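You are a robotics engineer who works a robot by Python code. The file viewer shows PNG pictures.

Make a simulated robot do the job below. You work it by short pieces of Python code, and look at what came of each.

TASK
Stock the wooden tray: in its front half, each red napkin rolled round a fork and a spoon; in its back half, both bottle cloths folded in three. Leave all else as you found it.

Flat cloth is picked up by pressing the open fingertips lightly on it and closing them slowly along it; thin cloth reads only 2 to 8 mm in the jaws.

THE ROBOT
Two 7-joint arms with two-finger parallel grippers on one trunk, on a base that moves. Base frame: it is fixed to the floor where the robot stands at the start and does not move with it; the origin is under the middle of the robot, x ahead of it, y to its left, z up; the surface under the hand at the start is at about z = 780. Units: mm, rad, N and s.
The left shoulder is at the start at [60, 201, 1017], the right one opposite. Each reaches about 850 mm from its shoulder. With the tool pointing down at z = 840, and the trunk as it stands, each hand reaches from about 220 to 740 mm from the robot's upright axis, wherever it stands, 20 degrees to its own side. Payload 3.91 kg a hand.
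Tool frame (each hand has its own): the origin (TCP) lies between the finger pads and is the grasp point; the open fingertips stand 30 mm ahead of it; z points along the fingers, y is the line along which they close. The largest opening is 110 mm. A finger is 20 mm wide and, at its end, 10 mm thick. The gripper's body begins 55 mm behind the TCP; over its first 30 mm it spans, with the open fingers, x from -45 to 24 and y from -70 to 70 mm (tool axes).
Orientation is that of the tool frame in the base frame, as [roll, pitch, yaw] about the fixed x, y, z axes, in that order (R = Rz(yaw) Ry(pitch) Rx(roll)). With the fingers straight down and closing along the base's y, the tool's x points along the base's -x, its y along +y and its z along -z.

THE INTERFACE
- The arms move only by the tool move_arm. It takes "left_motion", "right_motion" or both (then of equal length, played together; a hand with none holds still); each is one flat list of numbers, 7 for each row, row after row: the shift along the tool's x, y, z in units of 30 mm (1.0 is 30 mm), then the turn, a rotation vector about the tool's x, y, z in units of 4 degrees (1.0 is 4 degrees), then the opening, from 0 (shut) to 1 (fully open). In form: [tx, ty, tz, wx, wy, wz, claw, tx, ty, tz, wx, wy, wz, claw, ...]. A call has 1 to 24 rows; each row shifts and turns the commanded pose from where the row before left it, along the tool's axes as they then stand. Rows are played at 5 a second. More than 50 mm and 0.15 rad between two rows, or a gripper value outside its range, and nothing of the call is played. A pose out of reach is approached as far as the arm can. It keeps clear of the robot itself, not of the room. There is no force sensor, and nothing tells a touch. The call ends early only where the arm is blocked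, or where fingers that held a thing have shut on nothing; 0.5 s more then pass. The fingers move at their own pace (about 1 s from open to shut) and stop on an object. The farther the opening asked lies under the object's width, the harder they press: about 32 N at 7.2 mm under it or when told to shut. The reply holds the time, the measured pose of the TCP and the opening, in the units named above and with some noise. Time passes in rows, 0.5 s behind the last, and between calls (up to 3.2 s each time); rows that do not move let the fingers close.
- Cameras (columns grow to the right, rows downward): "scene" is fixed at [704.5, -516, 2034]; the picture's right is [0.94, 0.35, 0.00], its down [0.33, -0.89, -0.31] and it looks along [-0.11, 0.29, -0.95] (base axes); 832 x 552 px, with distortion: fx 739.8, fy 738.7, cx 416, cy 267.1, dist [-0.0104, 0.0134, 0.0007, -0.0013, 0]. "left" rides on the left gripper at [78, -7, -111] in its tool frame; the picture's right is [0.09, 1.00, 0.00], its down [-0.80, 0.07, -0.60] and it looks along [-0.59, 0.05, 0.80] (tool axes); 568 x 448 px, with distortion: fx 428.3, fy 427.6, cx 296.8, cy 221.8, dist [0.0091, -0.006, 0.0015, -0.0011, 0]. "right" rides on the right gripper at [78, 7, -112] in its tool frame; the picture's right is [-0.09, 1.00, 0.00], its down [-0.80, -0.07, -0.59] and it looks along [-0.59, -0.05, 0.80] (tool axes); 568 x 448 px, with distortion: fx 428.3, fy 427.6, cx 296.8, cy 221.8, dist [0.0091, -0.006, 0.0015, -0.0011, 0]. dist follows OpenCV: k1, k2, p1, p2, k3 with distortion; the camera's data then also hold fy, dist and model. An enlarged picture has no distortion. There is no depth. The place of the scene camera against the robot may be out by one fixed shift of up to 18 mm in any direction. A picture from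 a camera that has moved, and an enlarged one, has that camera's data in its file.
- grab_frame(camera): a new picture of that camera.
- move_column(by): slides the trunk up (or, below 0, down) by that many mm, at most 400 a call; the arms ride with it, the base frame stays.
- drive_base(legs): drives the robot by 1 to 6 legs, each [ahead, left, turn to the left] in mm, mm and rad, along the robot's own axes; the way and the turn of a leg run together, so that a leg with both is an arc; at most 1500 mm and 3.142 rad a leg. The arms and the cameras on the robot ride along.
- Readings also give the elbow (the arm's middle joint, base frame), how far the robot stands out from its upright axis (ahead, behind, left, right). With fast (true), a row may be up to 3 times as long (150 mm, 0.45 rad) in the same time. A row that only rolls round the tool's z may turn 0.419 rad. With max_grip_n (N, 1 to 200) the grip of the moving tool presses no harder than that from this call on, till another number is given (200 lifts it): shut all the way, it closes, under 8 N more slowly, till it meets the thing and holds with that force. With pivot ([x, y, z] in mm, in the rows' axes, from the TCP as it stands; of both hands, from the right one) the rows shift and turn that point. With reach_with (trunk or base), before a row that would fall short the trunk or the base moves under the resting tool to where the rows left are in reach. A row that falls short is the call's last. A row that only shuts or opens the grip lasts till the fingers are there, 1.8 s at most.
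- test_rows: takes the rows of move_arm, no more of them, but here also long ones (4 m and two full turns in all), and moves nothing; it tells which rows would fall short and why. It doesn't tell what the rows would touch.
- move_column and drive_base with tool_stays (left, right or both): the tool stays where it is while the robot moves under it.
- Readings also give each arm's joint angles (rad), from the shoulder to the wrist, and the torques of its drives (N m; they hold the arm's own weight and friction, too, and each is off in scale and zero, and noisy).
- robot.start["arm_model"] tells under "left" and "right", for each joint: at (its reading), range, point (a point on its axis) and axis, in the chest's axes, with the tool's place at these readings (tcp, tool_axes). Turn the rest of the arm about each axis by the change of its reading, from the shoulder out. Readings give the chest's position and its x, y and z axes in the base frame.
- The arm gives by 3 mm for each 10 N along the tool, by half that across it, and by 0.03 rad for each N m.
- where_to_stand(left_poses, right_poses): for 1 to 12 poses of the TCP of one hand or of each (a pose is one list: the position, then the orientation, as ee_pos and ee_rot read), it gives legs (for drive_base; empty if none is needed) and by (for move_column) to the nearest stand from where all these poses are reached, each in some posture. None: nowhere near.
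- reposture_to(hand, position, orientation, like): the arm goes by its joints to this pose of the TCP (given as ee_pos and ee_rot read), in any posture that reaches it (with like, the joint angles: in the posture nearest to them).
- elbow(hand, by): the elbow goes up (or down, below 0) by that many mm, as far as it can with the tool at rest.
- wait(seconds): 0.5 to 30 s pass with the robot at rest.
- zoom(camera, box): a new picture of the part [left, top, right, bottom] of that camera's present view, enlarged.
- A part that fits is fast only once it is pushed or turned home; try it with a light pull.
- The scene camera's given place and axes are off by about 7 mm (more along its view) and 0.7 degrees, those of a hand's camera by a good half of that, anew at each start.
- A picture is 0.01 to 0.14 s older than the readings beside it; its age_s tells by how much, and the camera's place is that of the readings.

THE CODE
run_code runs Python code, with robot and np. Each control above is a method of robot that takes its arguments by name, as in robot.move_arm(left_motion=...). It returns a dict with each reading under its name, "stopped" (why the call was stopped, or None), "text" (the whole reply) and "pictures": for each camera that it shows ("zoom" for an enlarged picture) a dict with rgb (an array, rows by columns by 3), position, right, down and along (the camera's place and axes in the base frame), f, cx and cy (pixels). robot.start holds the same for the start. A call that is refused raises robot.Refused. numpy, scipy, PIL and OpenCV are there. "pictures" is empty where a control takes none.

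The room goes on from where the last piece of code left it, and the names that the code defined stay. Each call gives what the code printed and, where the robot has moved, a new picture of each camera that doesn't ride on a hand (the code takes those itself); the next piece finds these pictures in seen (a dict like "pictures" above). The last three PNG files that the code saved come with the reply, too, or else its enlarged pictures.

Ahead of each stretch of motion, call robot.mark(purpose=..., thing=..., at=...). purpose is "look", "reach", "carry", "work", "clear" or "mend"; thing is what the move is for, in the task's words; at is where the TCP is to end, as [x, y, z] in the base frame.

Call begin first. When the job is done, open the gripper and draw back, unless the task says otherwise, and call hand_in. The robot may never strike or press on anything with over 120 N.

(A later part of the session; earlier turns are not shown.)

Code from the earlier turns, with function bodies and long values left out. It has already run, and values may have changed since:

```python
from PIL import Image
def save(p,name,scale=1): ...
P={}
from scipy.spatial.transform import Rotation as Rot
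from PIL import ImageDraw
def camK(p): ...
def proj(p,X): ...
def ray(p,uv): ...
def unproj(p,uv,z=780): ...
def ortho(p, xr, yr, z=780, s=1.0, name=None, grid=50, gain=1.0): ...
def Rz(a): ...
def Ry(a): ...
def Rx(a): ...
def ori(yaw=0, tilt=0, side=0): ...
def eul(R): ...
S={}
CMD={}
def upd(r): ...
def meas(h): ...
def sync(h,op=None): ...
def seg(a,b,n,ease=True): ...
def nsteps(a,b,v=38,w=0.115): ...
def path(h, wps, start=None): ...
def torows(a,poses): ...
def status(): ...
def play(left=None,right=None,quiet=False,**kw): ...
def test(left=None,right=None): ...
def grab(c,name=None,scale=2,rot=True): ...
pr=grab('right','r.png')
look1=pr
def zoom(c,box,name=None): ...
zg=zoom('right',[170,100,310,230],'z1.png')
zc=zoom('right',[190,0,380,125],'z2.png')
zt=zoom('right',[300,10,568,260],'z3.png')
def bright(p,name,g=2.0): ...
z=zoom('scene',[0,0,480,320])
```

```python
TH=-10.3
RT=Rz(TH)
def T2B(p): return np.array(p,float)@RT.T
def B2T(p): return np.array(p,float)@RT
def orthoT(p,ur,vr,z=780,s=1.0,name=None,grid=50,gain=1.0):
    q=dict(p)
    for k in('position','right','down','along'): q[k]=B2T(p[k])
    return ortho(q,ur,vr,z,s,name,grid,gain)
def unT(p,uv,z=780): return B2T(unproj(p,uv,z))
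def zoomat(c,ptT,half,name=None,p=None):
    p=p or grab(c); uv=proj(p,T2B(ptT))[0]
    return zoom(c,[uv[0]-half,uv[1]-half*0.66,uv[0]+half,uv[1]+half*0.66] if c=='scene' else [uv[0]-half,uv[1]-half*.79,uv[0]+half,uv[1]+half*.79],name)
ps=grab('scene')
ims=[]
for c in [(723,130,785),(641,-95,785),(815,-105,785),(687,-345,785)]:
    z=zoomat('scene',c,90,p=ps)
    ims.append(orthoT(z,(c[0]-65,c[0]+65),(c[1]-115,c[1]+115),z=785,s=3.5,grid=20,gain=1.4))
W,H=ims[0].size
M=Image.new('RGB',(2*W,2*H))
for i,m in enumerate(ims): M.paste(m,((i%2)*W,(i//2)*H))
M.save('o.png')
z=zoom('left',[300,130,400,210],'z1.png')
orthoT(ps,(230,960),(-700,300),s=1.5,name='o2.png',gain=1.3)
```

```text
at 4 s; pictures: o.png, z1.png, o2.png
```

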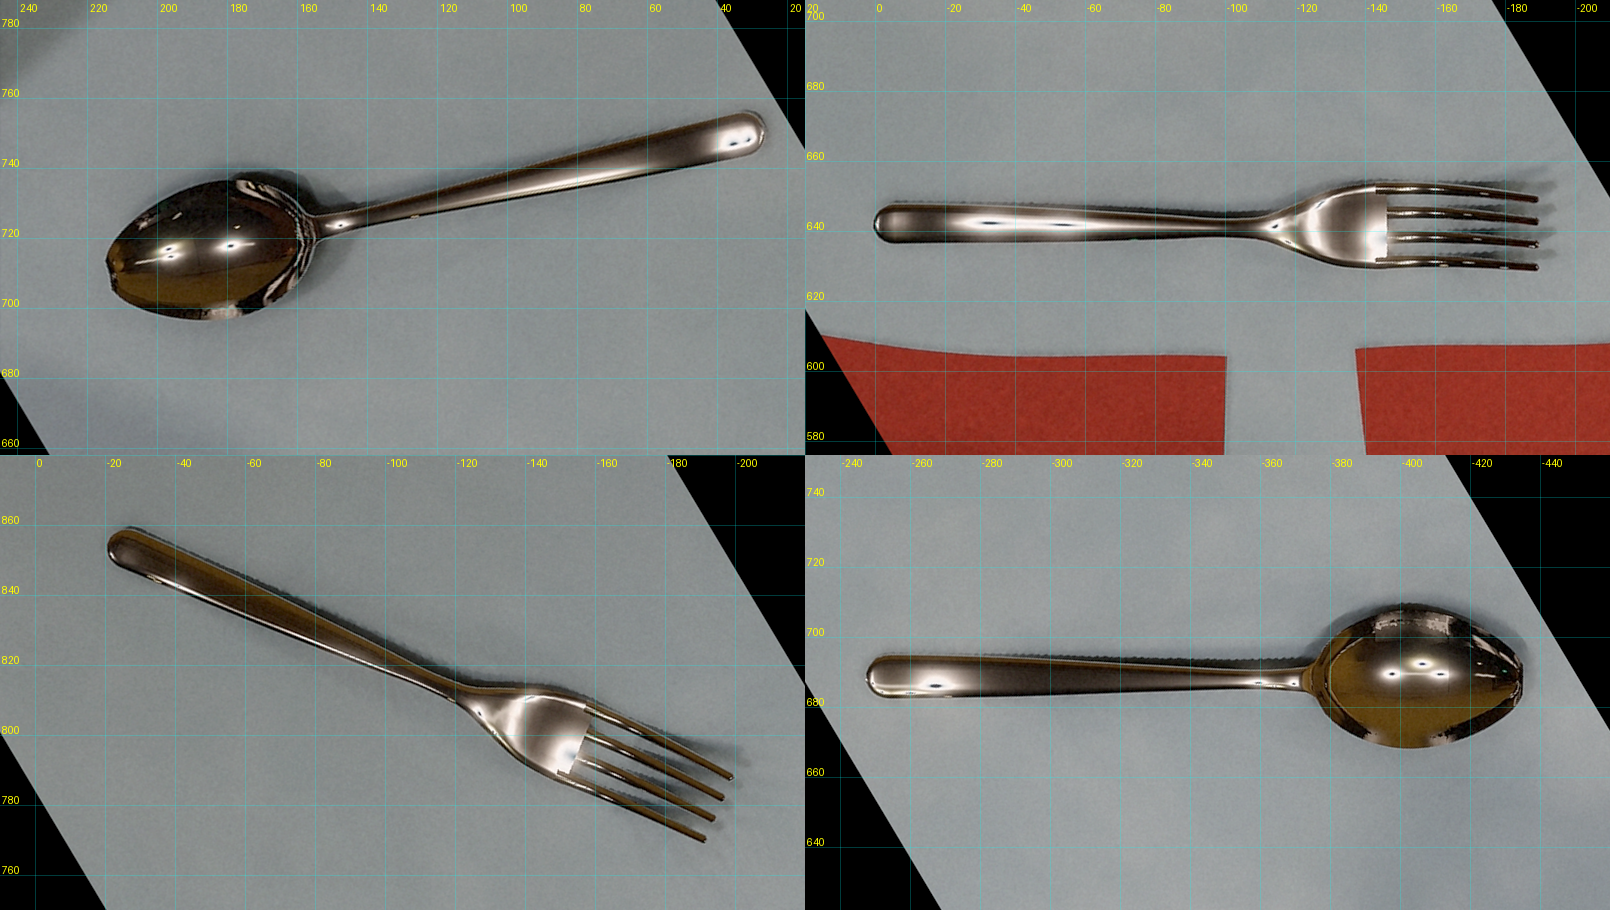

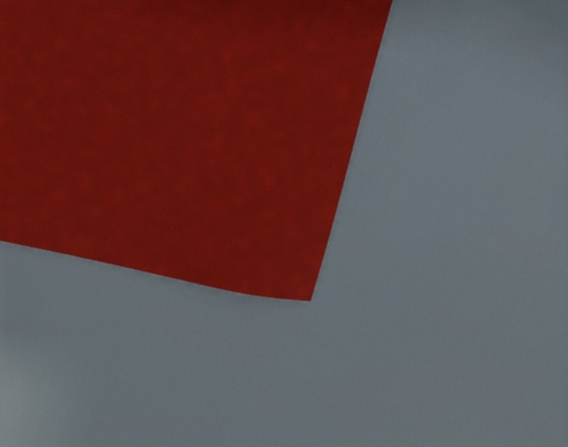

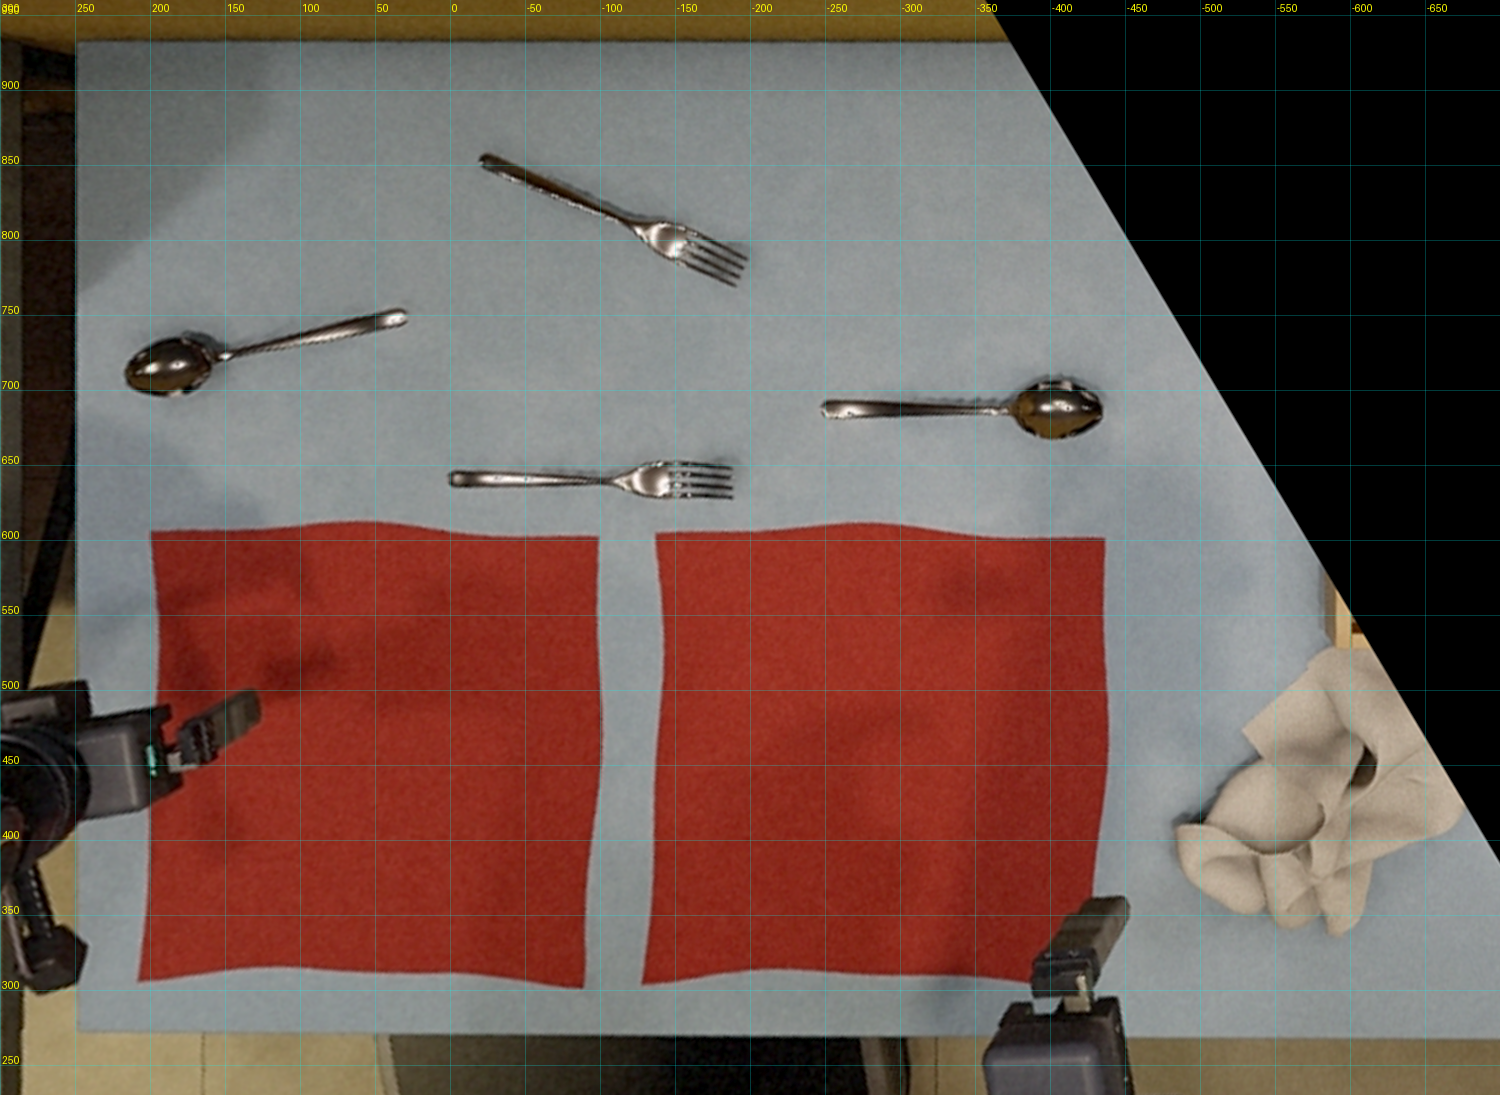

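```python
def tri(obs):
    A=np.zeros((3,3)); b=np.zeros(3); L=[]
    for p,uv in obs:
        C,D=ray(p,uv); d=D[0]; M=np.eye(3)-np.outer(d,d); A+=M; b+=M@C; L.append((M,C))
    X=np.linalg.solve(A,b); return X,[round(float(np.linalg.norm(M@(X-C))),1) for M,C in L]
print('A far-left  left cam',unT(P['left'],(710/2-.25,366/2-.25)).round(1),'scene',unT(P['scene'],(987/2-.25,347/2-.25)).round(1))
print('B far-left  right cam',unT(P['right'],(877/2-.25,479/2-.25)).round(1),'scene',unT(P['scene'],(798/2-.25,648/2-.25)).round(1))
print('A far-right right cam',unT(P['right'],(959/2-.25,482/2-.25)).round(1),'scene',unT(P['scene'],(820/2-.25,610/2-.25)).round(1))
print(tri([(P['left'],(354.75,182.75)),(P['scene'],(493.25,173.25))]))
print(tri([(P['right'],(438.25,239.25)),(P['scene'],(398.75,323.75))]))
AM=robot.start['arm_model']
def fk(h,q,full=False):
    m=AM[h]; R=np.eye(3); t=np.zeros(3); pts=[]; axs=[]
    for i in range(7):
        a=np.array(m['axis'][i]); a=a/np.linalg.norm(a); p=np.array(m['point'][i])
        pts.append(R@p+t); axs.append(R@a)
        Ri=Rot.from_rotvec(a*(q[i]-m['at'][i])).as_matrix()
        t=t+R@(p-Ri@p); R=R@Ri
    X=R@np.array(m['tcp'])+t; Rt=R@np.array(m['tool_axes']).T
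    return (X,Rt,np.array(pts),np.array(axs)) if full else (X,Rt)
ch=np.array(S['chest position']); CA=np.array(S['chest axes']).T
X,Rt=fk('right',S['right_joint angles']); print(CA@X+ch,S['right_ee_pos'],eul(CA@Rt),S['right_ee_rot'])
for h in('left',):
    pts=np.array(AM[h]['point']); print(np.linalg.norm(pts[3]-pts[1]),np.linalg.norm(pts[5]-pts[3]),np.linalg.norm(np.array(AM[h]['tcp'])-pts[5]))
def oT(yaw=0,tilt=0,side=0): return RT@ori(yaw,tilt,side)
for nm,h,pos,R in [('f2','right',(812,-118,811),oT(66,0)),('f2l','left',(812,-118,811),oT(-114,0)),('s1','left',(727,135,811),oT(-101,0)),('s2','right',(688,-350,811),oT(90,0))]:
    r=robot.where_to_stand(**{h+'_poses':[list(T2B(pos))+eul(R)]}); print(nm,r['text'])
```

```text
A far-left  left cam [[580.7 210.8 780. ]] scene [[605.9 198.9 780. ]]
B far-left  right cam [[ 587.4 -120.7  780. ]] scene [[ 604.2 -137.   780. ]]
A far-right right cam [[585.6 -83.2 780. ]] scene [[603.  -97.9 780. ]]
(array([630.37842065, 109.14940387, 741.02068854]), [2.9, 2.9])
(array([ 566.9700506 , -229.69430667,  766.74277376]), [10.1, 10.1])
[ 336.76231983 -488.15234992 1221.04300286] [339.3, -488.8, 1220.6] [np.float64(-3.140114235094061), np.float64(0.26349500862381525), np.float64(1.5718561611774344)] [-3.14, 0.264, 1.573]
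337.92314214921714 312.0015865344277 205.00070731585294
f2 legs: [[225.0, -75.0, 0.0]]
by: 100.0
f2l legs: [[225.0, -225.0, 0.0], [0.0, 0.0, -0.262]]
by: 100.0
s1 legs: [[225.0, -75.0, 0.0]]
by: 100.0
s2 legs: [[150.0, 0.0, 0.0]]
by: 100.0
at 4 s; pictures: scene
```

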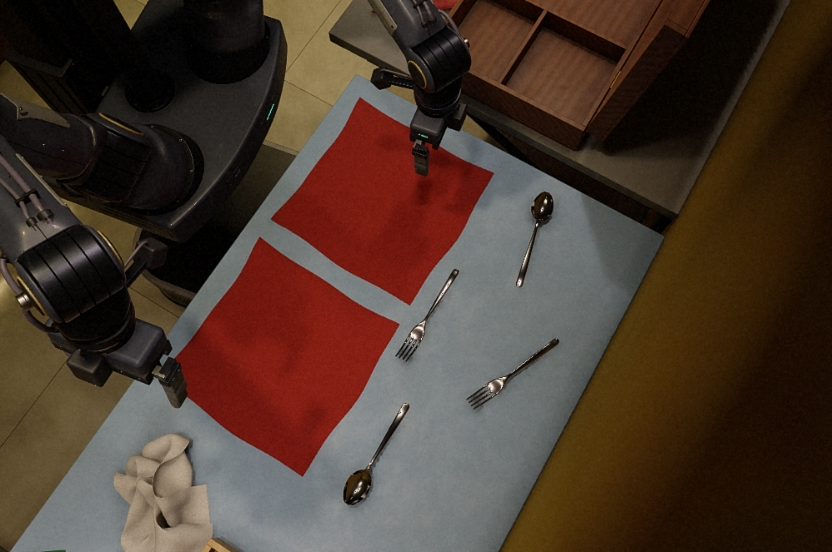

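```python
def tips(h,op=None,pose=None):
    p,R=pose or meas(h); op=S[h+'_gripper_width'] if op is None else op
    return np.array([p+R@np.array([sx*10,sy*op/2,30]) for sy in(-1,1) for sx in(-1,1)])
def mark_pts(z,X,col=(0,255,0),g=1.0,scale=1):
    I=Image.fromarray((255*(z['rgb']/255.)**(1/g)).astype(np.uint8)); I=I.resize((I.width*scale,I.height*scale),Image.LANCZOS); d=ImageDraw.Draw(I)
    for i,(u,v) in enumerate(proj(z,X)):
        u=(u+.5)*scale-.5; v=(v+.5)*scale-.5
        d.line([(u-4,v),(u+4,v)],fill=col); d.line([(u,v-4),(u,v+4)],fill=col); d.text((u+4,v+3),str(i),fill=col)
    return I
def sheet(ims,cols,name):
    W=max(i.width for i in ims); H=max(i.height for i in ims)
    M=Image.new('RGB',(cols*W,int(np.ceil(len(ims)/cols))*H))
    for i,m in enumerate(ims): M.paste(m,((i%cols)*W,(i//cols)*H))
    M.save(name)
ims=[]; ZF={}
for h in('left','right'):
    p=grab(h); X=tips(h); uv=proj(p,X); print(h,uv.round(1).tolist())
    for k in(0,2):
        c=uv[k:k+2].mean(0); z=zoom(h,[c[0]-55,c[1]-45,c[0]+55,c[1]+45]); ZF[h,k]=z; ims.append(mark_pts(z,X,g=2))
sheet(ims,2,'o.png')
ims=[]
for h in('left','right'):
    X=tips(h); c=proj(ps,X).mean(0); z=zoom('scene',[c[0]-75,c[1]-65,c[0]+75,c[1]+35]); ZF[h,'s']=z; ims.append(mark_pts(z,X,g=2))
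sheet(ims,2,'o2.png')
```

```text
left [[150.9, 177.3], [144.3, 128.8], [432.7, 198.4], [447.6, 153.3]]
right [[163.0, 200.2], [148.1, 155.1], [444.8, 178.7], [451.3, 130.4]]
at 4 s; pictures: o.png, o2.png
```

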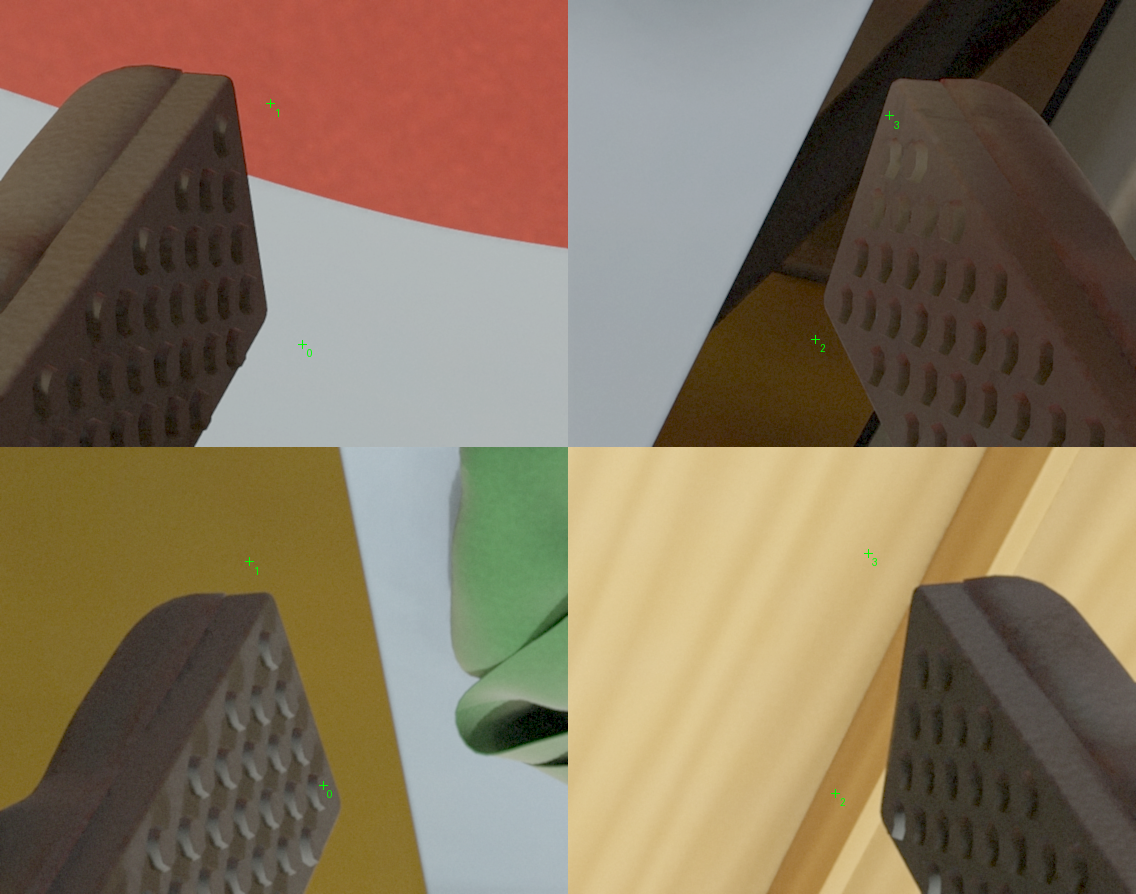

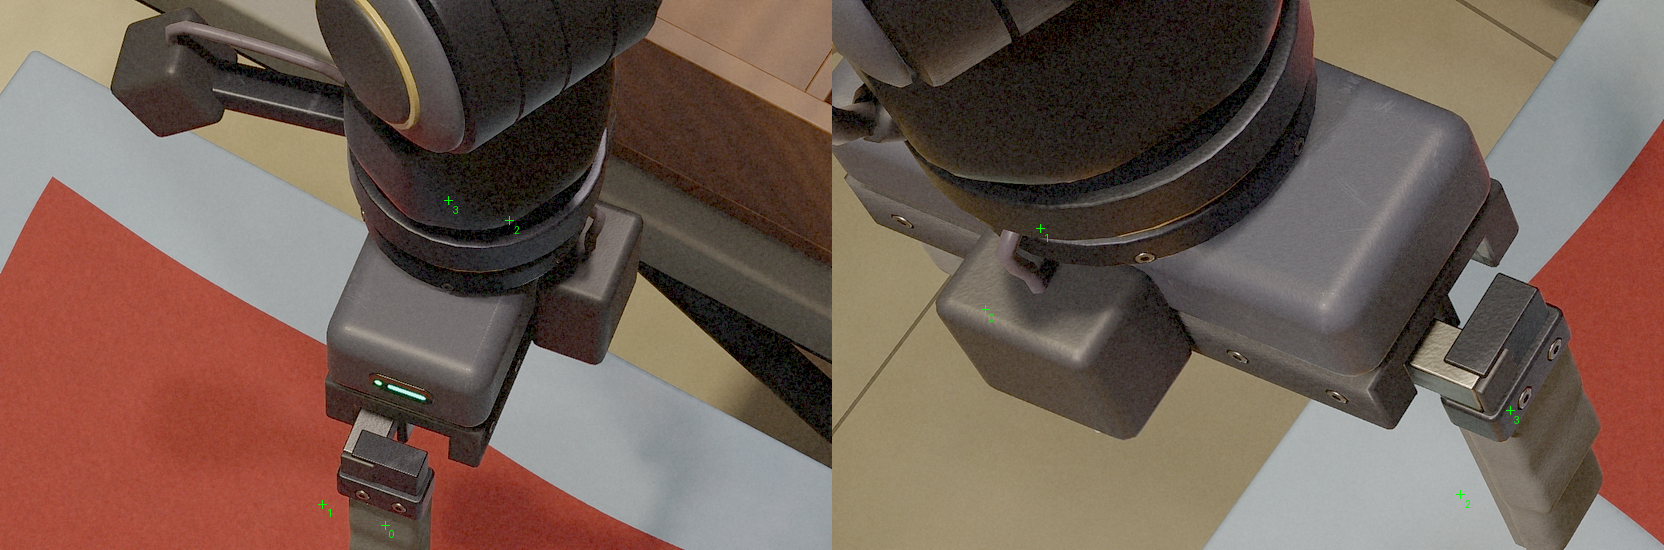

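```python
ims=[]
for h in('left','right'):
    X=tips(h); c=proj(ps,X[:2] if h=='left' else X[2:]).mean(0); z=zoom('scene',[c[0]-65,c[1]-40,c[0]+75,c[1]+50]); ZF[h,'s']=z; ims.append(mark_pts(z,X,g=2))
sheet(ims,2,'o2.png')
POSE_A={h:meas(h) for h in('left','right')}
zl=zoom('left',[300,130,400,210]); print(zl['rgb'].shape)
```

```text
(447, 568, 3)
at 4 s; pictures: o2.png
```

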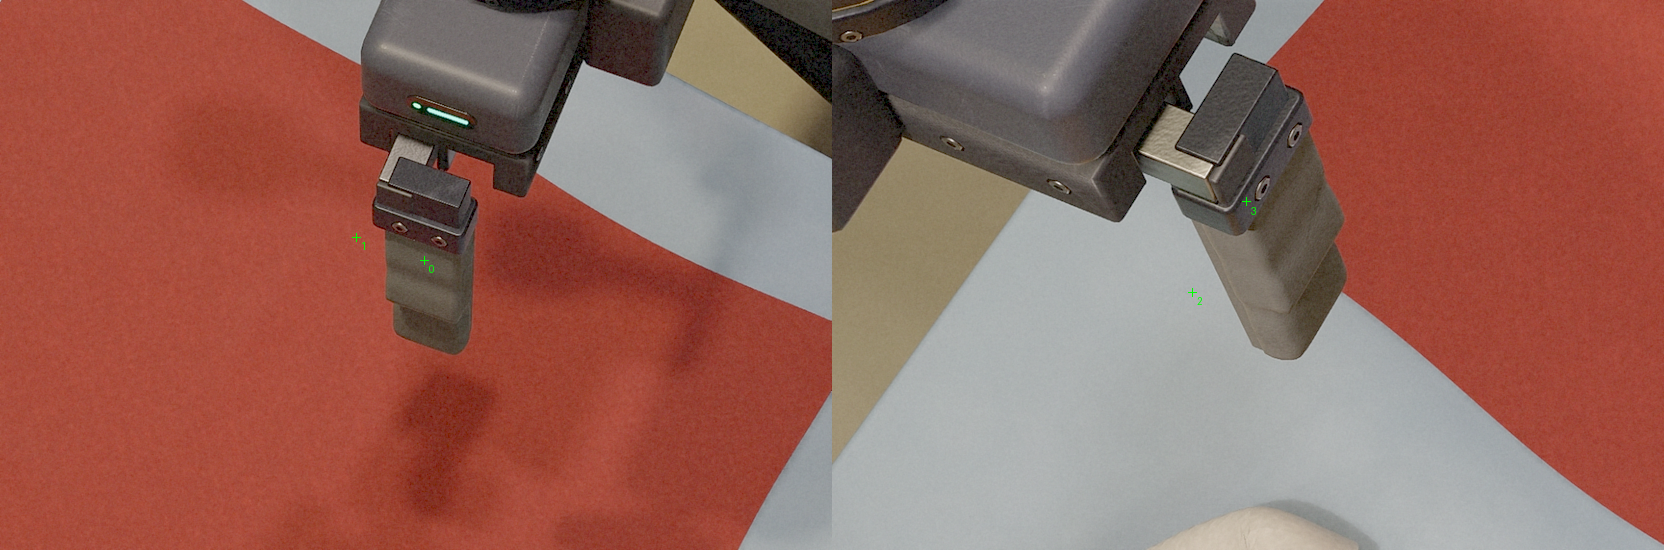

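```python
from scipy.optimize import least_squares
CAL={c:np.zeros(6) for c in('scene','left','right')}
def corr(p,c,x=None):
    x=CAL[c] if x is None else x
    p=p.get('raw',p)
    R=np.array([p['right'],p['down'],p['along']],float); U,_,V=np.linalg.svd(R); R=U@V
    q=dict(p); q['raw']=p; q['position']=np.array(p['position'])+R.T@x[:3]
    R2=Rot.from_rotvec(np.radians(x[3:])).as_matrix()@R
    q['right'],q['down'],q['along']=R2; q['cam']=c
    return q
zs1=robot.zoom(camera='scene',box=[0,400,280,552])['pictures']['zoom']
FIX=[]  # cam,pic,uv,X,sigma(px)
for h,k,i,uv in [('left',0,0,(267,313)),('left',0,1,(232,76)),('left',2,2,(256,299)),('left',2,3,(325,79)),('right',0,0,(341,359)),('right',0,1,(271,146)),('right',2,2,(313,370)),('right',2,3,(347,140))]:
    FIX.append((h,ZF[h,k],uv,tips(h,110,POSE_A[h])[i],6))
p_,R_=POSE_A['right']; FIX.append(('scene',ZF['right','s'],(418,347),p_+R_@[-10,55,30],6))
p_,R_=POSE_A['left']; FIX.append(('scene',ZF['left','s'],(428,346),p_+R_@[0,-62,29],6))
FEAT={ # name: (height over table or None, [(cam,pic,uv,sig)])
'Afl':(0.5,[('left',zl,(311,301),3),('scene',P['scene'],(493.25,173.25),.6)]),
'Bfl':(0.5,[('right',P['right'],(438.25,239.25),.8),('scene',P['scene'],(398.75,323.75),.6)]),
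'Afr':(0.5,[('right',P['right'],(479.25,240.75),1),('scene',P['scene'],(409.75,304.75),.6)]),
'green':(None,[('right',zg,(191,38),2),('scene',zs1,(195,539),2)]),
'cream':(None,[('right',zc,(36,114),3),('scene',zs1,(336,318),3)]),
'trayT':(None,[('right',zt,(166,70),2),('scene',zs1,(627,504),2)]),
'trayB':(0,[('right',zt,(160,38),3),('scene',zs1,(651,502),3)]),
}
ZT=780.
def bundle(zprior=(780,4)):
    global ZT
    names=list(FEAT); cams=list(CAL)
    X0=[unproj(corr(FEAT[n][1][0][1],FEAT[n][1][0][0]),FEAT[n][1][0][2],785)[0] for n in names]
    x0=np.r_[np.concatenate([CAL[c] for c in cams]),ZT,np.ravel(X0)]
    def res(x,show=False):
        C={c:x[6*i:6*i+6] for i,c in enumerate(cams)}; zt_=x[18]; X=x[19:].reshape(-1,3); r=[]
        for c in cams: r+=list(C[c][:3]/(12 if c=='scene' else 3))+list(C[c][3:]/(.5 if c=='scene' else .3))
        r.append((zt_-zprior[0])/zprior[1])
        for c,p,uv,Xf,s in FIX:
            e=(proj(corr(p,c,C[c]),Xf)[0]-uv)/s; r+=list(e)
            if show: print('fix',c,e.round(1))
        for n,Xn in zip(names,X):
            hgt,ob=FEAT[n]
            if hgt is not None: r.append((Xn[2]-zt_-hgt)/.5)
            for c,p,uv,s in ob:
                e=(proj(corr(p,c,C[c]),Xn)[0]-uv)/s; r+=list(e)
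                if show: print(n,c,e.round(1),B2T(Xn).round(1))
        return np.array(r)
    s=least_squares(res,x0); res(s.x,True)
    sd=np.sqrt(np.diag(np.linalg.inv(s.jac.T@s.jac)))
    for i,c in enumerate(cams): CAL[c]=s.x[6*i:6*i+6]; print(c,CAL[c].round(2),sd[6*i:6*i+6].round(2))
    ZT=s.x[18]; print('table z',ZT,sd[18])
bundle()
```

```text
fix left [0.5 0.7]
fix left [ 0.2 -1.3]
fix left [-0.9  1.5]
fix left [ 0.1 -0.5]
fix right [0.7 1. ]
fix right [ 0.2 -0.9]
fix right [-0.5  0.8]
fix right [-0.2 -1.1]
fix scene [0.2 0.1]
fix scene [-0.1 -1.3]
Afl left [ 0.2 -0.2] [584.3 213.4 779.1]
Afl scene [0.3 0.6] [584.3 213.4 779.1]
Bfl right [-0.6  0.2] [ 585.5 -126.   779. ]
Bfl scene [ 0. -1.] [ 585.5 -126.   779. ]
Afr right [0.5 0.5] [584.  -87.9 778.9]
Afr scene [-0.6  0.3] [584.  -87.9 778.9]
green right [-0.4  0.2] [ 328.8 -721.4  777.7]
green scene [0.6 0.2] [ 328.8 -721.4  777.7]
cream right [-0.4  0.2] [ 324.  -590.1  785.5]
cream scene [0.5 0.1] [ 324.  -590.1  785.5]
trayT right [ 0.5 -0.5] [ 525.3 -578.3  825.1]
trayT scene [-0.5  0.1] [ 525.3 -578.3  825.1]
trayB right [ 0.2 -0.9] [ 526.5 -578.9  778.6]
trayB scene [-0.4  0.5] [ 526.5 -578.9  778.6]
scene [-7.39 -9.66 -9.15 -0.38  0.16  0.62] [4.55 4.83 3.77 0.22 0.21 0.19]
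left [ 0.8   1.9   4.02 -0.   -0.07 -0.33] [0.86 0.75 0.61 0.26 0.27 0.18]
right [-1.41 -2.37  2.17  0.02  0.32  0.14] [0.68 0.64 0.62 0.21 0.2  0.18]
table z 778.5303430467595 1.9967811021917155
at 4 s; pictures: 040_zoom.png
```

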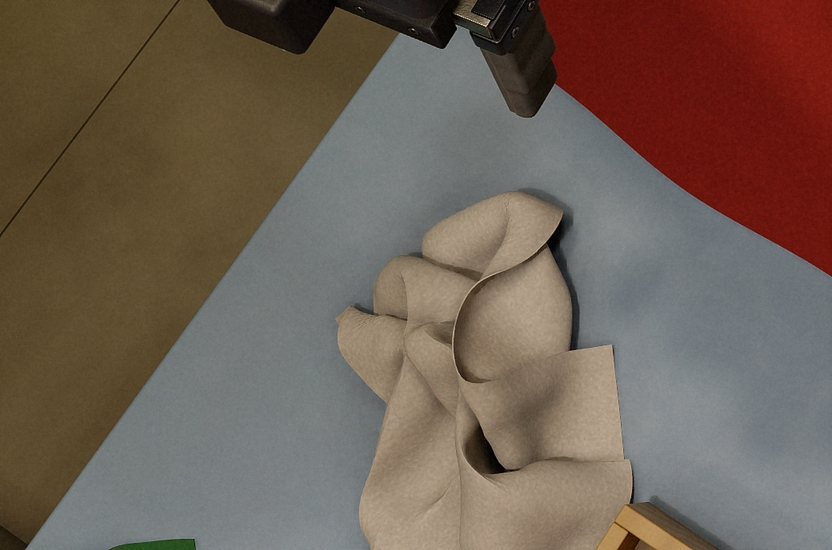

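```python
def grab(c,name=None,scale=2):
    p=robot.grab_frame(camera=c)['pictures'][c]
    if name: save(p,name,scale)
    return corr(p,c)
def zoom(c,box,name=None):
    z=robot.zoom(camera=c,box=[int(b) for b in box])['pictures']['zoom']
    if name: save(z,name)
    return corr(z,c)
ps=grab('scene'); l1=corr(look1,'right')
A=unproj(ps,[(356.5,75),(663.5,236),(500,551),(11,551)],779); B=unproj(l1,[(368/2,447/2),(282/2,2/2),(649/2,457/2)],779)
print(A.round(),B.round())
print('front',np.degrees(np.arctan2(*(A[0]-B[0])[[0,1]])),'left',np.degrees(np.arctan2(*(A[1]-A[0])[[1,0]])),'back',np.degrees(np.arctan2(*(A[1]-A[2])[[0,1]])))
TH=-9.8; RT=Rz(TH)
print(B2T(A).round(),B2T(B).round())
orthoT(ps,(210,940),(-700,300),z=779,s=1.5,name='o2.png',gain=1.3)
ims=[]
for c in [(705,135,785),(621,-85,785),(795,-100,785),(670,-335,785)]:
    z=zoomat('scene',c,90,p=ps)
    ims.append(orthoT(z,(c[0]-65,c[0]+65),(c[1]-115,c[1]+115),z=785,s=3.5,grid=20,gain=1.4))
sheet(ims,2,'o.png')
```

```text
[[ 290.  210.  779.]
 [ 946.  100.  779.]
 [ 843. -519.  779.]
 [ 114. -801.  779.]] [[   75. -1026.   779.]
 [  149.  -603.   779.]
 [  350. -1072.   779.]]
front 9.858838103694609 left -9.558969301153331 back 9.382278602328547
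[[ 250.  257.  779.]
 [ 915.  259.  779.]
 [ 919. -368.  779.]
 [ 249. -770.  779.]] [[ 248. -998.  779.]
 [ 249. -569.  779.]
 [ 527. -997.  779.]]
at 4 s; pictures: o2.png, o.png
```

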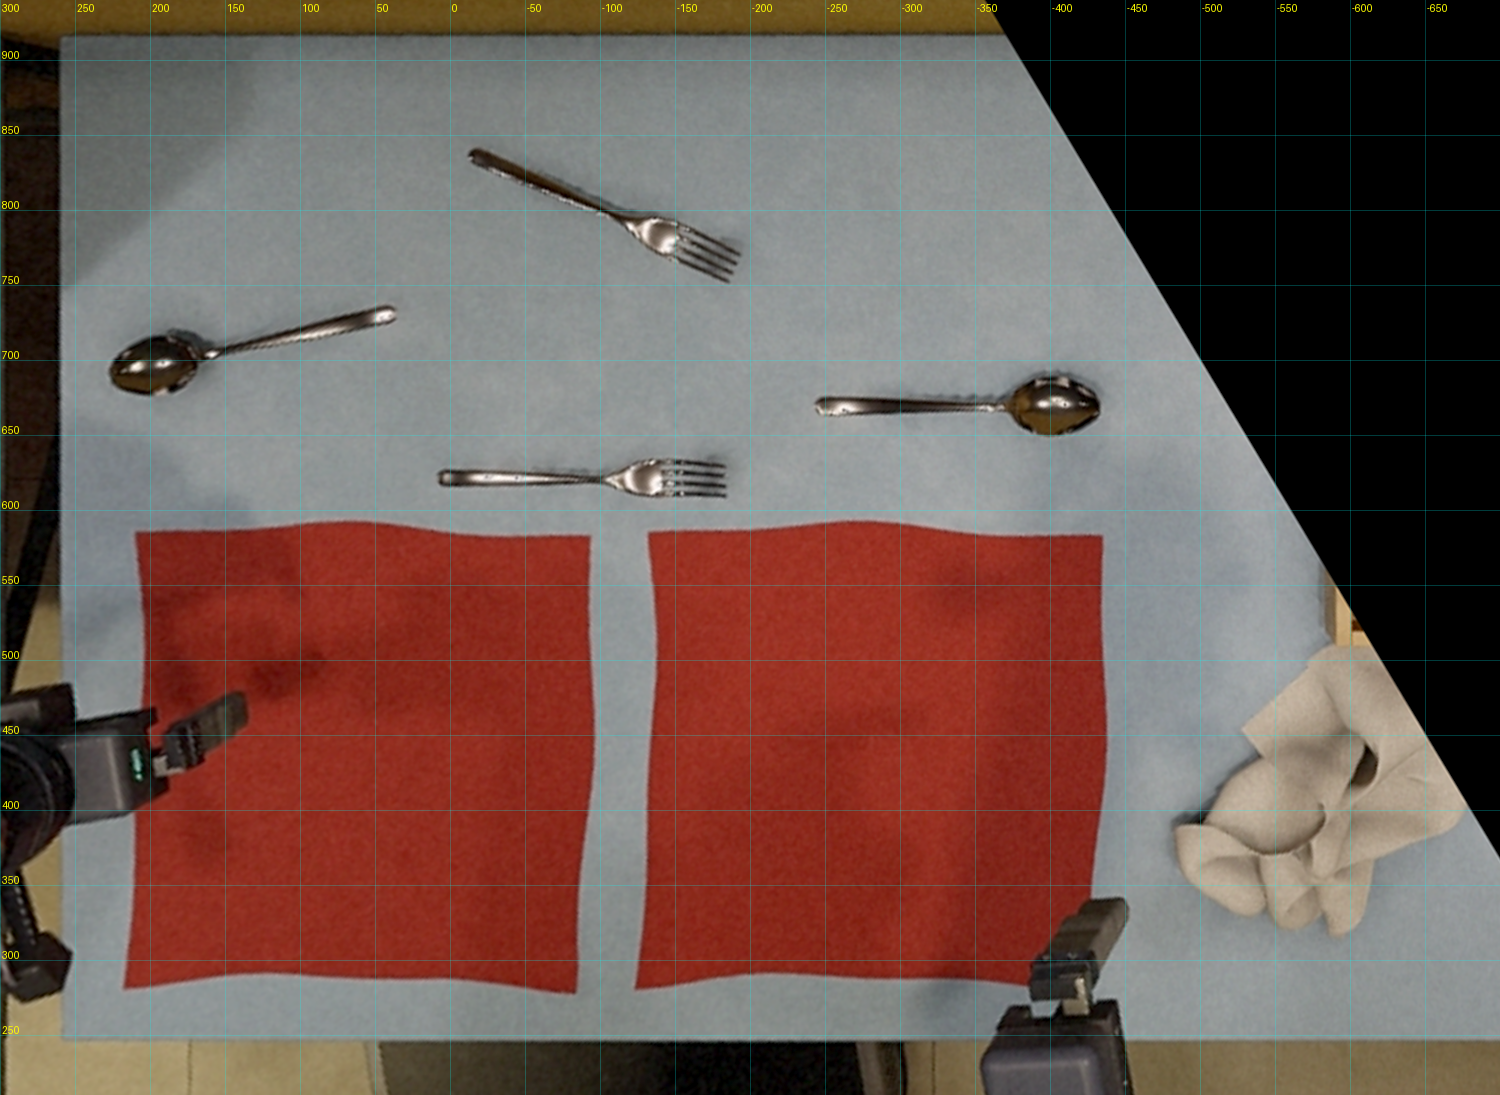

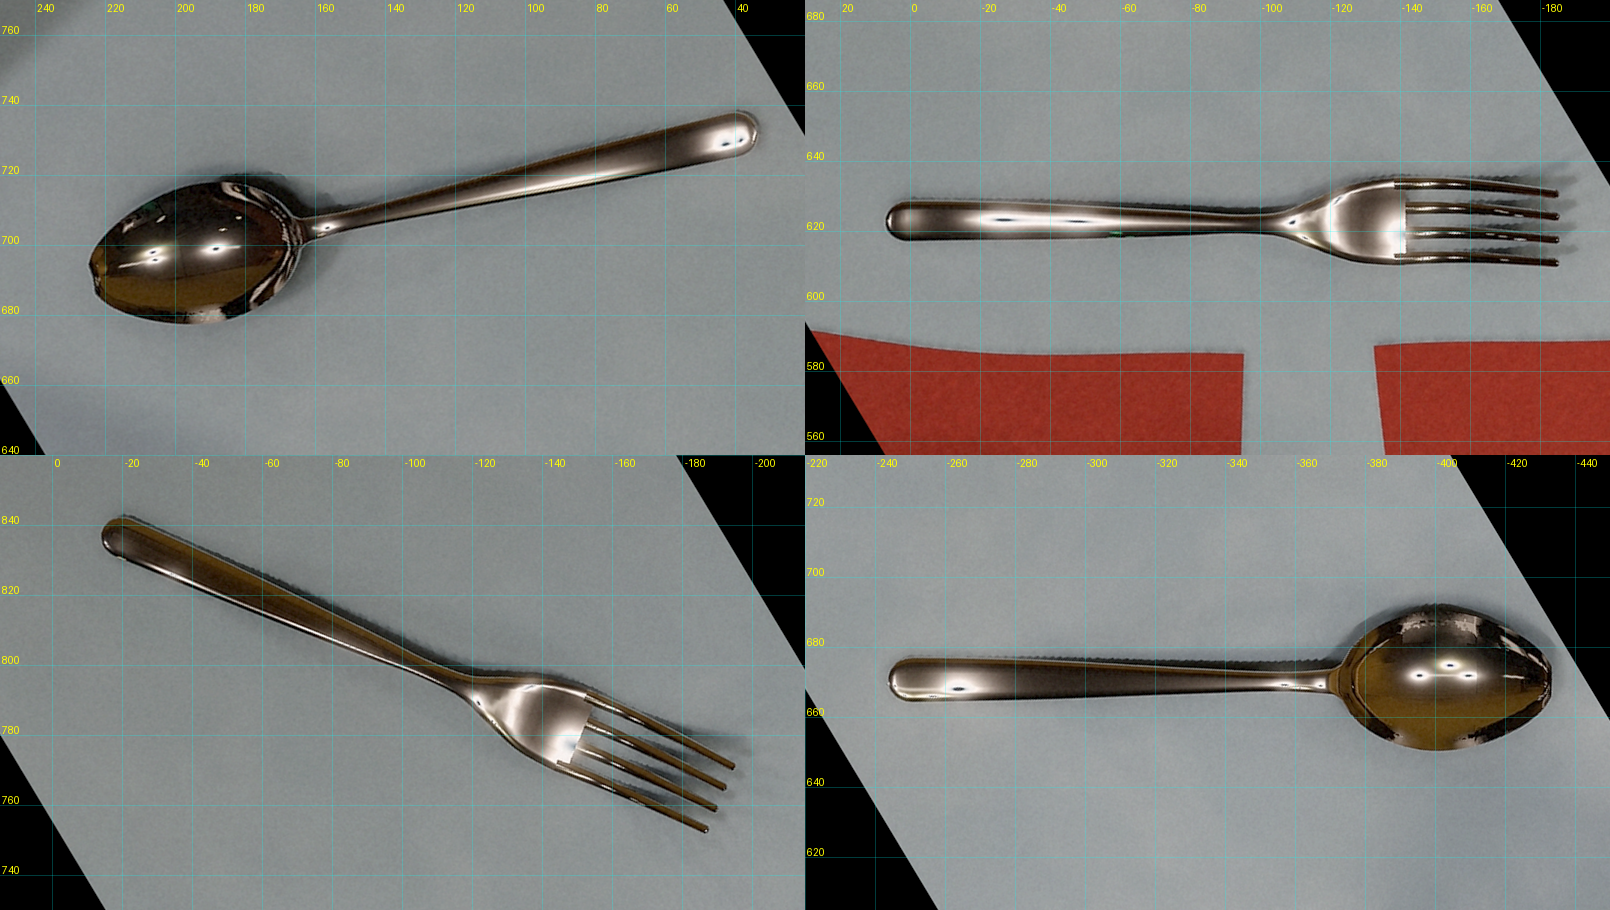

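```python
print(S['stands out'],S['robot x, y, heading'])
z=zoom('scene',[90,190,330,350]); bright(z,'z1.png',2.6); zb=z
pl=grab('left'); bright(pl,'z2.png',2.0)
z=zoom('scene',[230,0,470,160]); bright(z,'z3.png',2.0); zo=z
for zz in(850,870): print('chest',zz,unproj(ps,[(280,20),(286,50),(280,90),(265,130),(240,175),(205,210),(180,225)],zz).round().tolist())
for zz in(740,780,820,860): print('other table',zz,unT(ps,[(330,33),(352,0),(678,210)],zz).round().tolist(),unT(pl,[(565,12),(412,276)],zz).round().tolist(), unT(pl,[(567,62),(447,281)],zz).round().tolist())
```

```text
[560.0, 290.0, 290.0, 520.0] [4.0, 1.3, 0.002]
chest 850 [[129.0, 229.0, 850.0], [167.0, 172.0, 850.0], [193.0, 89.0, 850.0], [202.0, 3.0, 850.0], [199.0, -95.0, 850.0], [171.0, -178.0, 850.0], [143.0, -219.0, 850.0]]
chest 870 [[138.0, 217.0, 870.0], [176.0, 161.0, 870.0], [201.0, 79.0, 870.0], [210.0, -6.0, 870.0], [207.0, -102.0, 870.0], [180.0, -183.0, 870.0], [152.0, -224.0, 870.0]]
other table 740 [[132.0, 333.0, 740.0], [127.0, 427.0, 740.0], [920.0, 342.0, 740.0]] [[434.0, 319.0, 740.0], [702.0, 318.0, 740.0]] [[464.0, 341.0, 740.0], [699.0, 358.0, 740.0]]
other table 780 [[152.0, 311.0, 780.0], [147.0, 402.0, 780.0], [916.0, 320.0, 780.0]] [[432.0, 294.0, 780.0], [669.0, 294.0, 780.0]] [[459.0, 314.0, 780.0], [666.0, 329.0, 780.0]]
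other table 820 [[171.0, 289.0, 820.0], [166.0, 377.0, 820.0], [911.0, 298.0, 820.0]] [[431.0, 270.0, 820.0], [635.0, 270.0, 820.0]] [[454.0, 288.0, 820.0], [633.0, 300.0, 820.0]]
other table 860 [[191.0, 267.0, 860.0], [186.0, 352.0, 860.0], [907.0, 275.0, 860.0]] [[430.0, 246.0, 860.0], [602.0, 246.0, 860.0]] [[449.0, 261.0, 860.0], [601.0, 271.0, 860.0]]
at 4 s; pictures: z1.png, z2.png, z3.png
```

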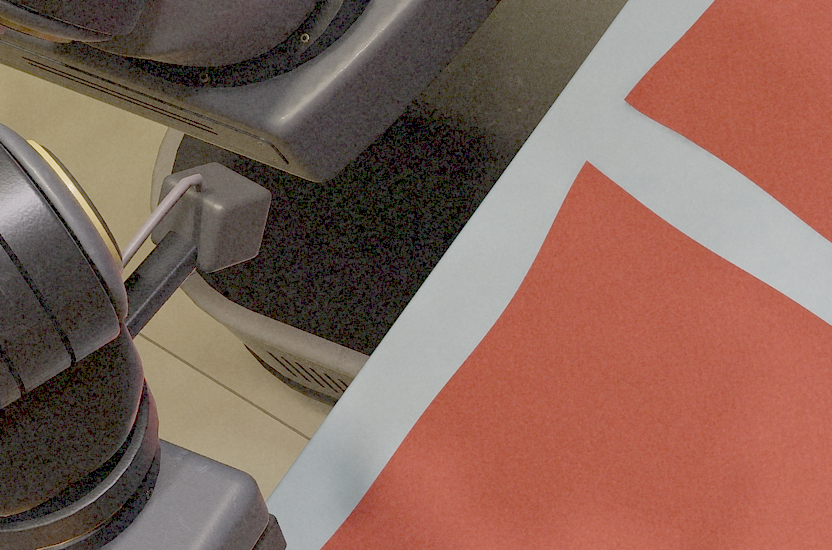

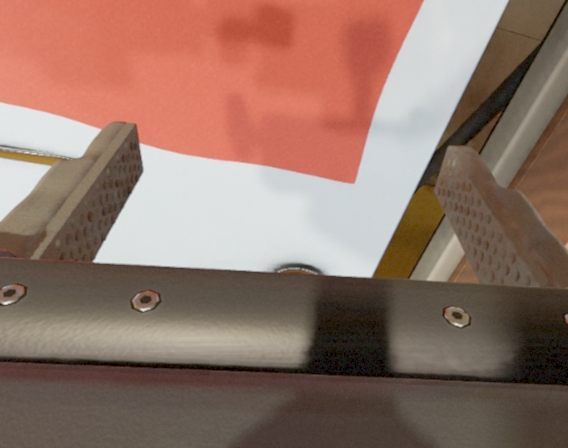

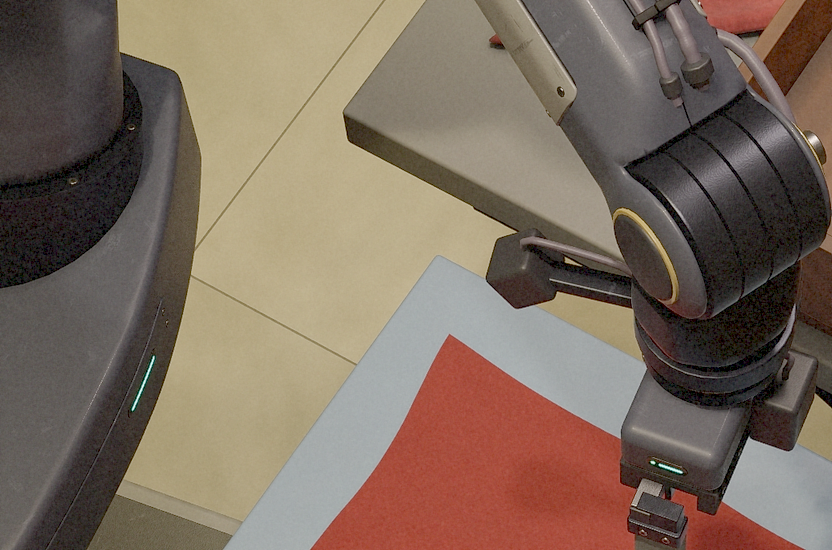

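```python
def basepose(): 
    x,y,a=S['robot x, y, heading']; return np.r_[B2T([x,y,0])[:2],np.degrees(a)-TH]
def legs_to(pts):
    u,v,a=basepose(); out=[]
    for U,V,A_ in pts:
        d=Rz(-a)[:2,:2]@np.array([U-u,V-v]); t=np.radians(A_-a)
        if abs(t)>1e-4:
            M=np.array([[np.sin(t),-(1-np.cos(t))],[1-np.cos(t),np.sin(t)]])/t; d=np.linalg.solve(M,d)
        out.append([float(d[0]),float(d[1]),float(t)]); u,v,a=U,V,A_
    return out
def resync():
    for h in('left','right'): sync(h)
def drive(pts,**kw):
    r=robot.drive_base(legs=legs_to(pts),**kw); upd(r); resync(); print('base',basepose().round(1),r['stopped'],S['stands out']); return r
def column(by,**kw):
    r=robot.move_column(by=by,**kw); upd(r); resync(); print('chest',S['chest position'],r['stopped']); return r
def status():
    for h in('left','right'):
        p,R=meas(h); print(h,'T',B2T(p).round(1),'err',np.round(B2T(p-CMD[h][0]),1),'rot err',np.round(B2T(np.degrees(Rot.from_matrix(R@CMD[h][1].T).as_rotvec())),1),'open',S[h+'_gripper_width'],'q',np.round(S[h+'_joint angles'],2).tolist())
def mk(purpose,thing,atT): robot.mark(purpose=purpose,thing=thing,at=[round(float(x),1) for x in T2B(atT)])
mk('reach','spoons',(670,-340,811))
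column(100)
r=drive([(10,-120,0),(160,-120,0)])
print(r['text']); status()
```

```text
chest [2.0, -1.0, 1115.9] None
base [ 155.1 -123.7   -0.2] None [560.0, 290.0, 290.0, 520.0]
time_s: 8.4
left_ee_pos: [644.4, -189.3, 1064.0]
left_ee_rot: [3.14, -0.004, 2.971]
left_gripper_width: 110.0
left_joint angles: [-0.421, 0.726, -0.016, 1.386, -0.335, 1.196, 0.559]
left_joint torques: [-3.59, -18.12, 3.51, -3.95, 0.01, 0.0, 0.27]
left_elbow: [426.0, 5.0, 1385.0]
right_ee_pos: [382.9, -688.6, 1320.2]
right_ee_rot: [-3.14, 0.264, 1.402]
right_gripper_width: 110.0
right_joint angles: [0.129, 0.005, -0.154, 1.169, -0.595, 1.738, 1.114]
right_joint torques: [-1.49, -7.33, 1.85, -5.74, -0.34, -0.17, 0.06]
right_elbow: [137.0, -472.0, 1434.0]
trunk travel left (down, up): [-560.0, 30.0]
robot x, y, heading: [131.8, -148.3, -0.174]
stands out: [560.0, 290.0, 290.0, 520.0]
chest position: [133.2, -149.8, 1116.0]
chest axes: [[0.9852, -0.1713, -0.0022], [0.1713, 0.9852, 0.0009], [0.002, -0.0013, 1.0]]
left T [ 667.2  -76.9 1064. ] err [0. 0. 0.] rot err [0. 0. 0.] open 110.0 q [-0.42, 0.73, -0.02, 1.39, -0.34, 1.2, 0.56]
right T [ 494.5 -613.4 1320.2] err [0. 0. 0.] rot err [0. 0. 0.] open 110.0 q [0.13, 0.0, -0.15, 1.17, -0.6, 1.74, 1.11]
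at 8 s; pictures: scene
```

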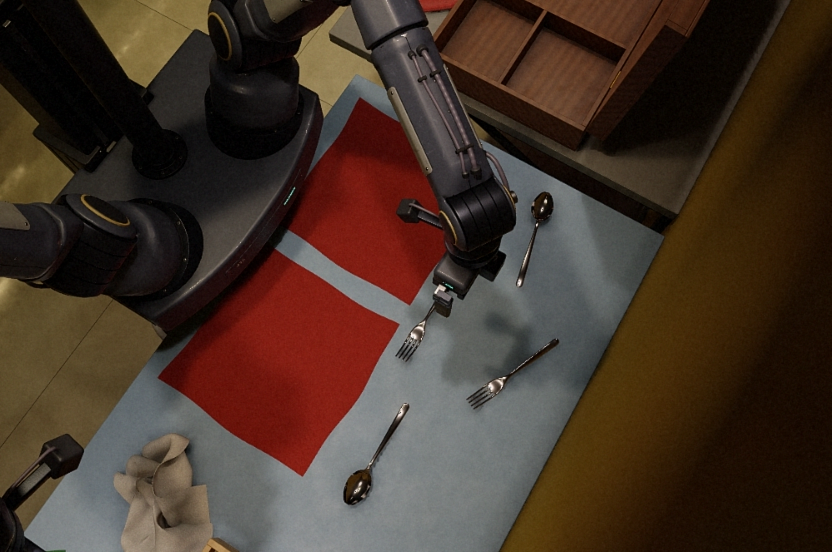

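```python
pr=grab('right','r.png'); pl=grab('left','l.png'); look2=pr
z=zoom('scene',[370,0,490,80]); bright(z,'z3.png',1.6)
```

```text
at 8 s; pictures: r.png, l.png, z3.png
```

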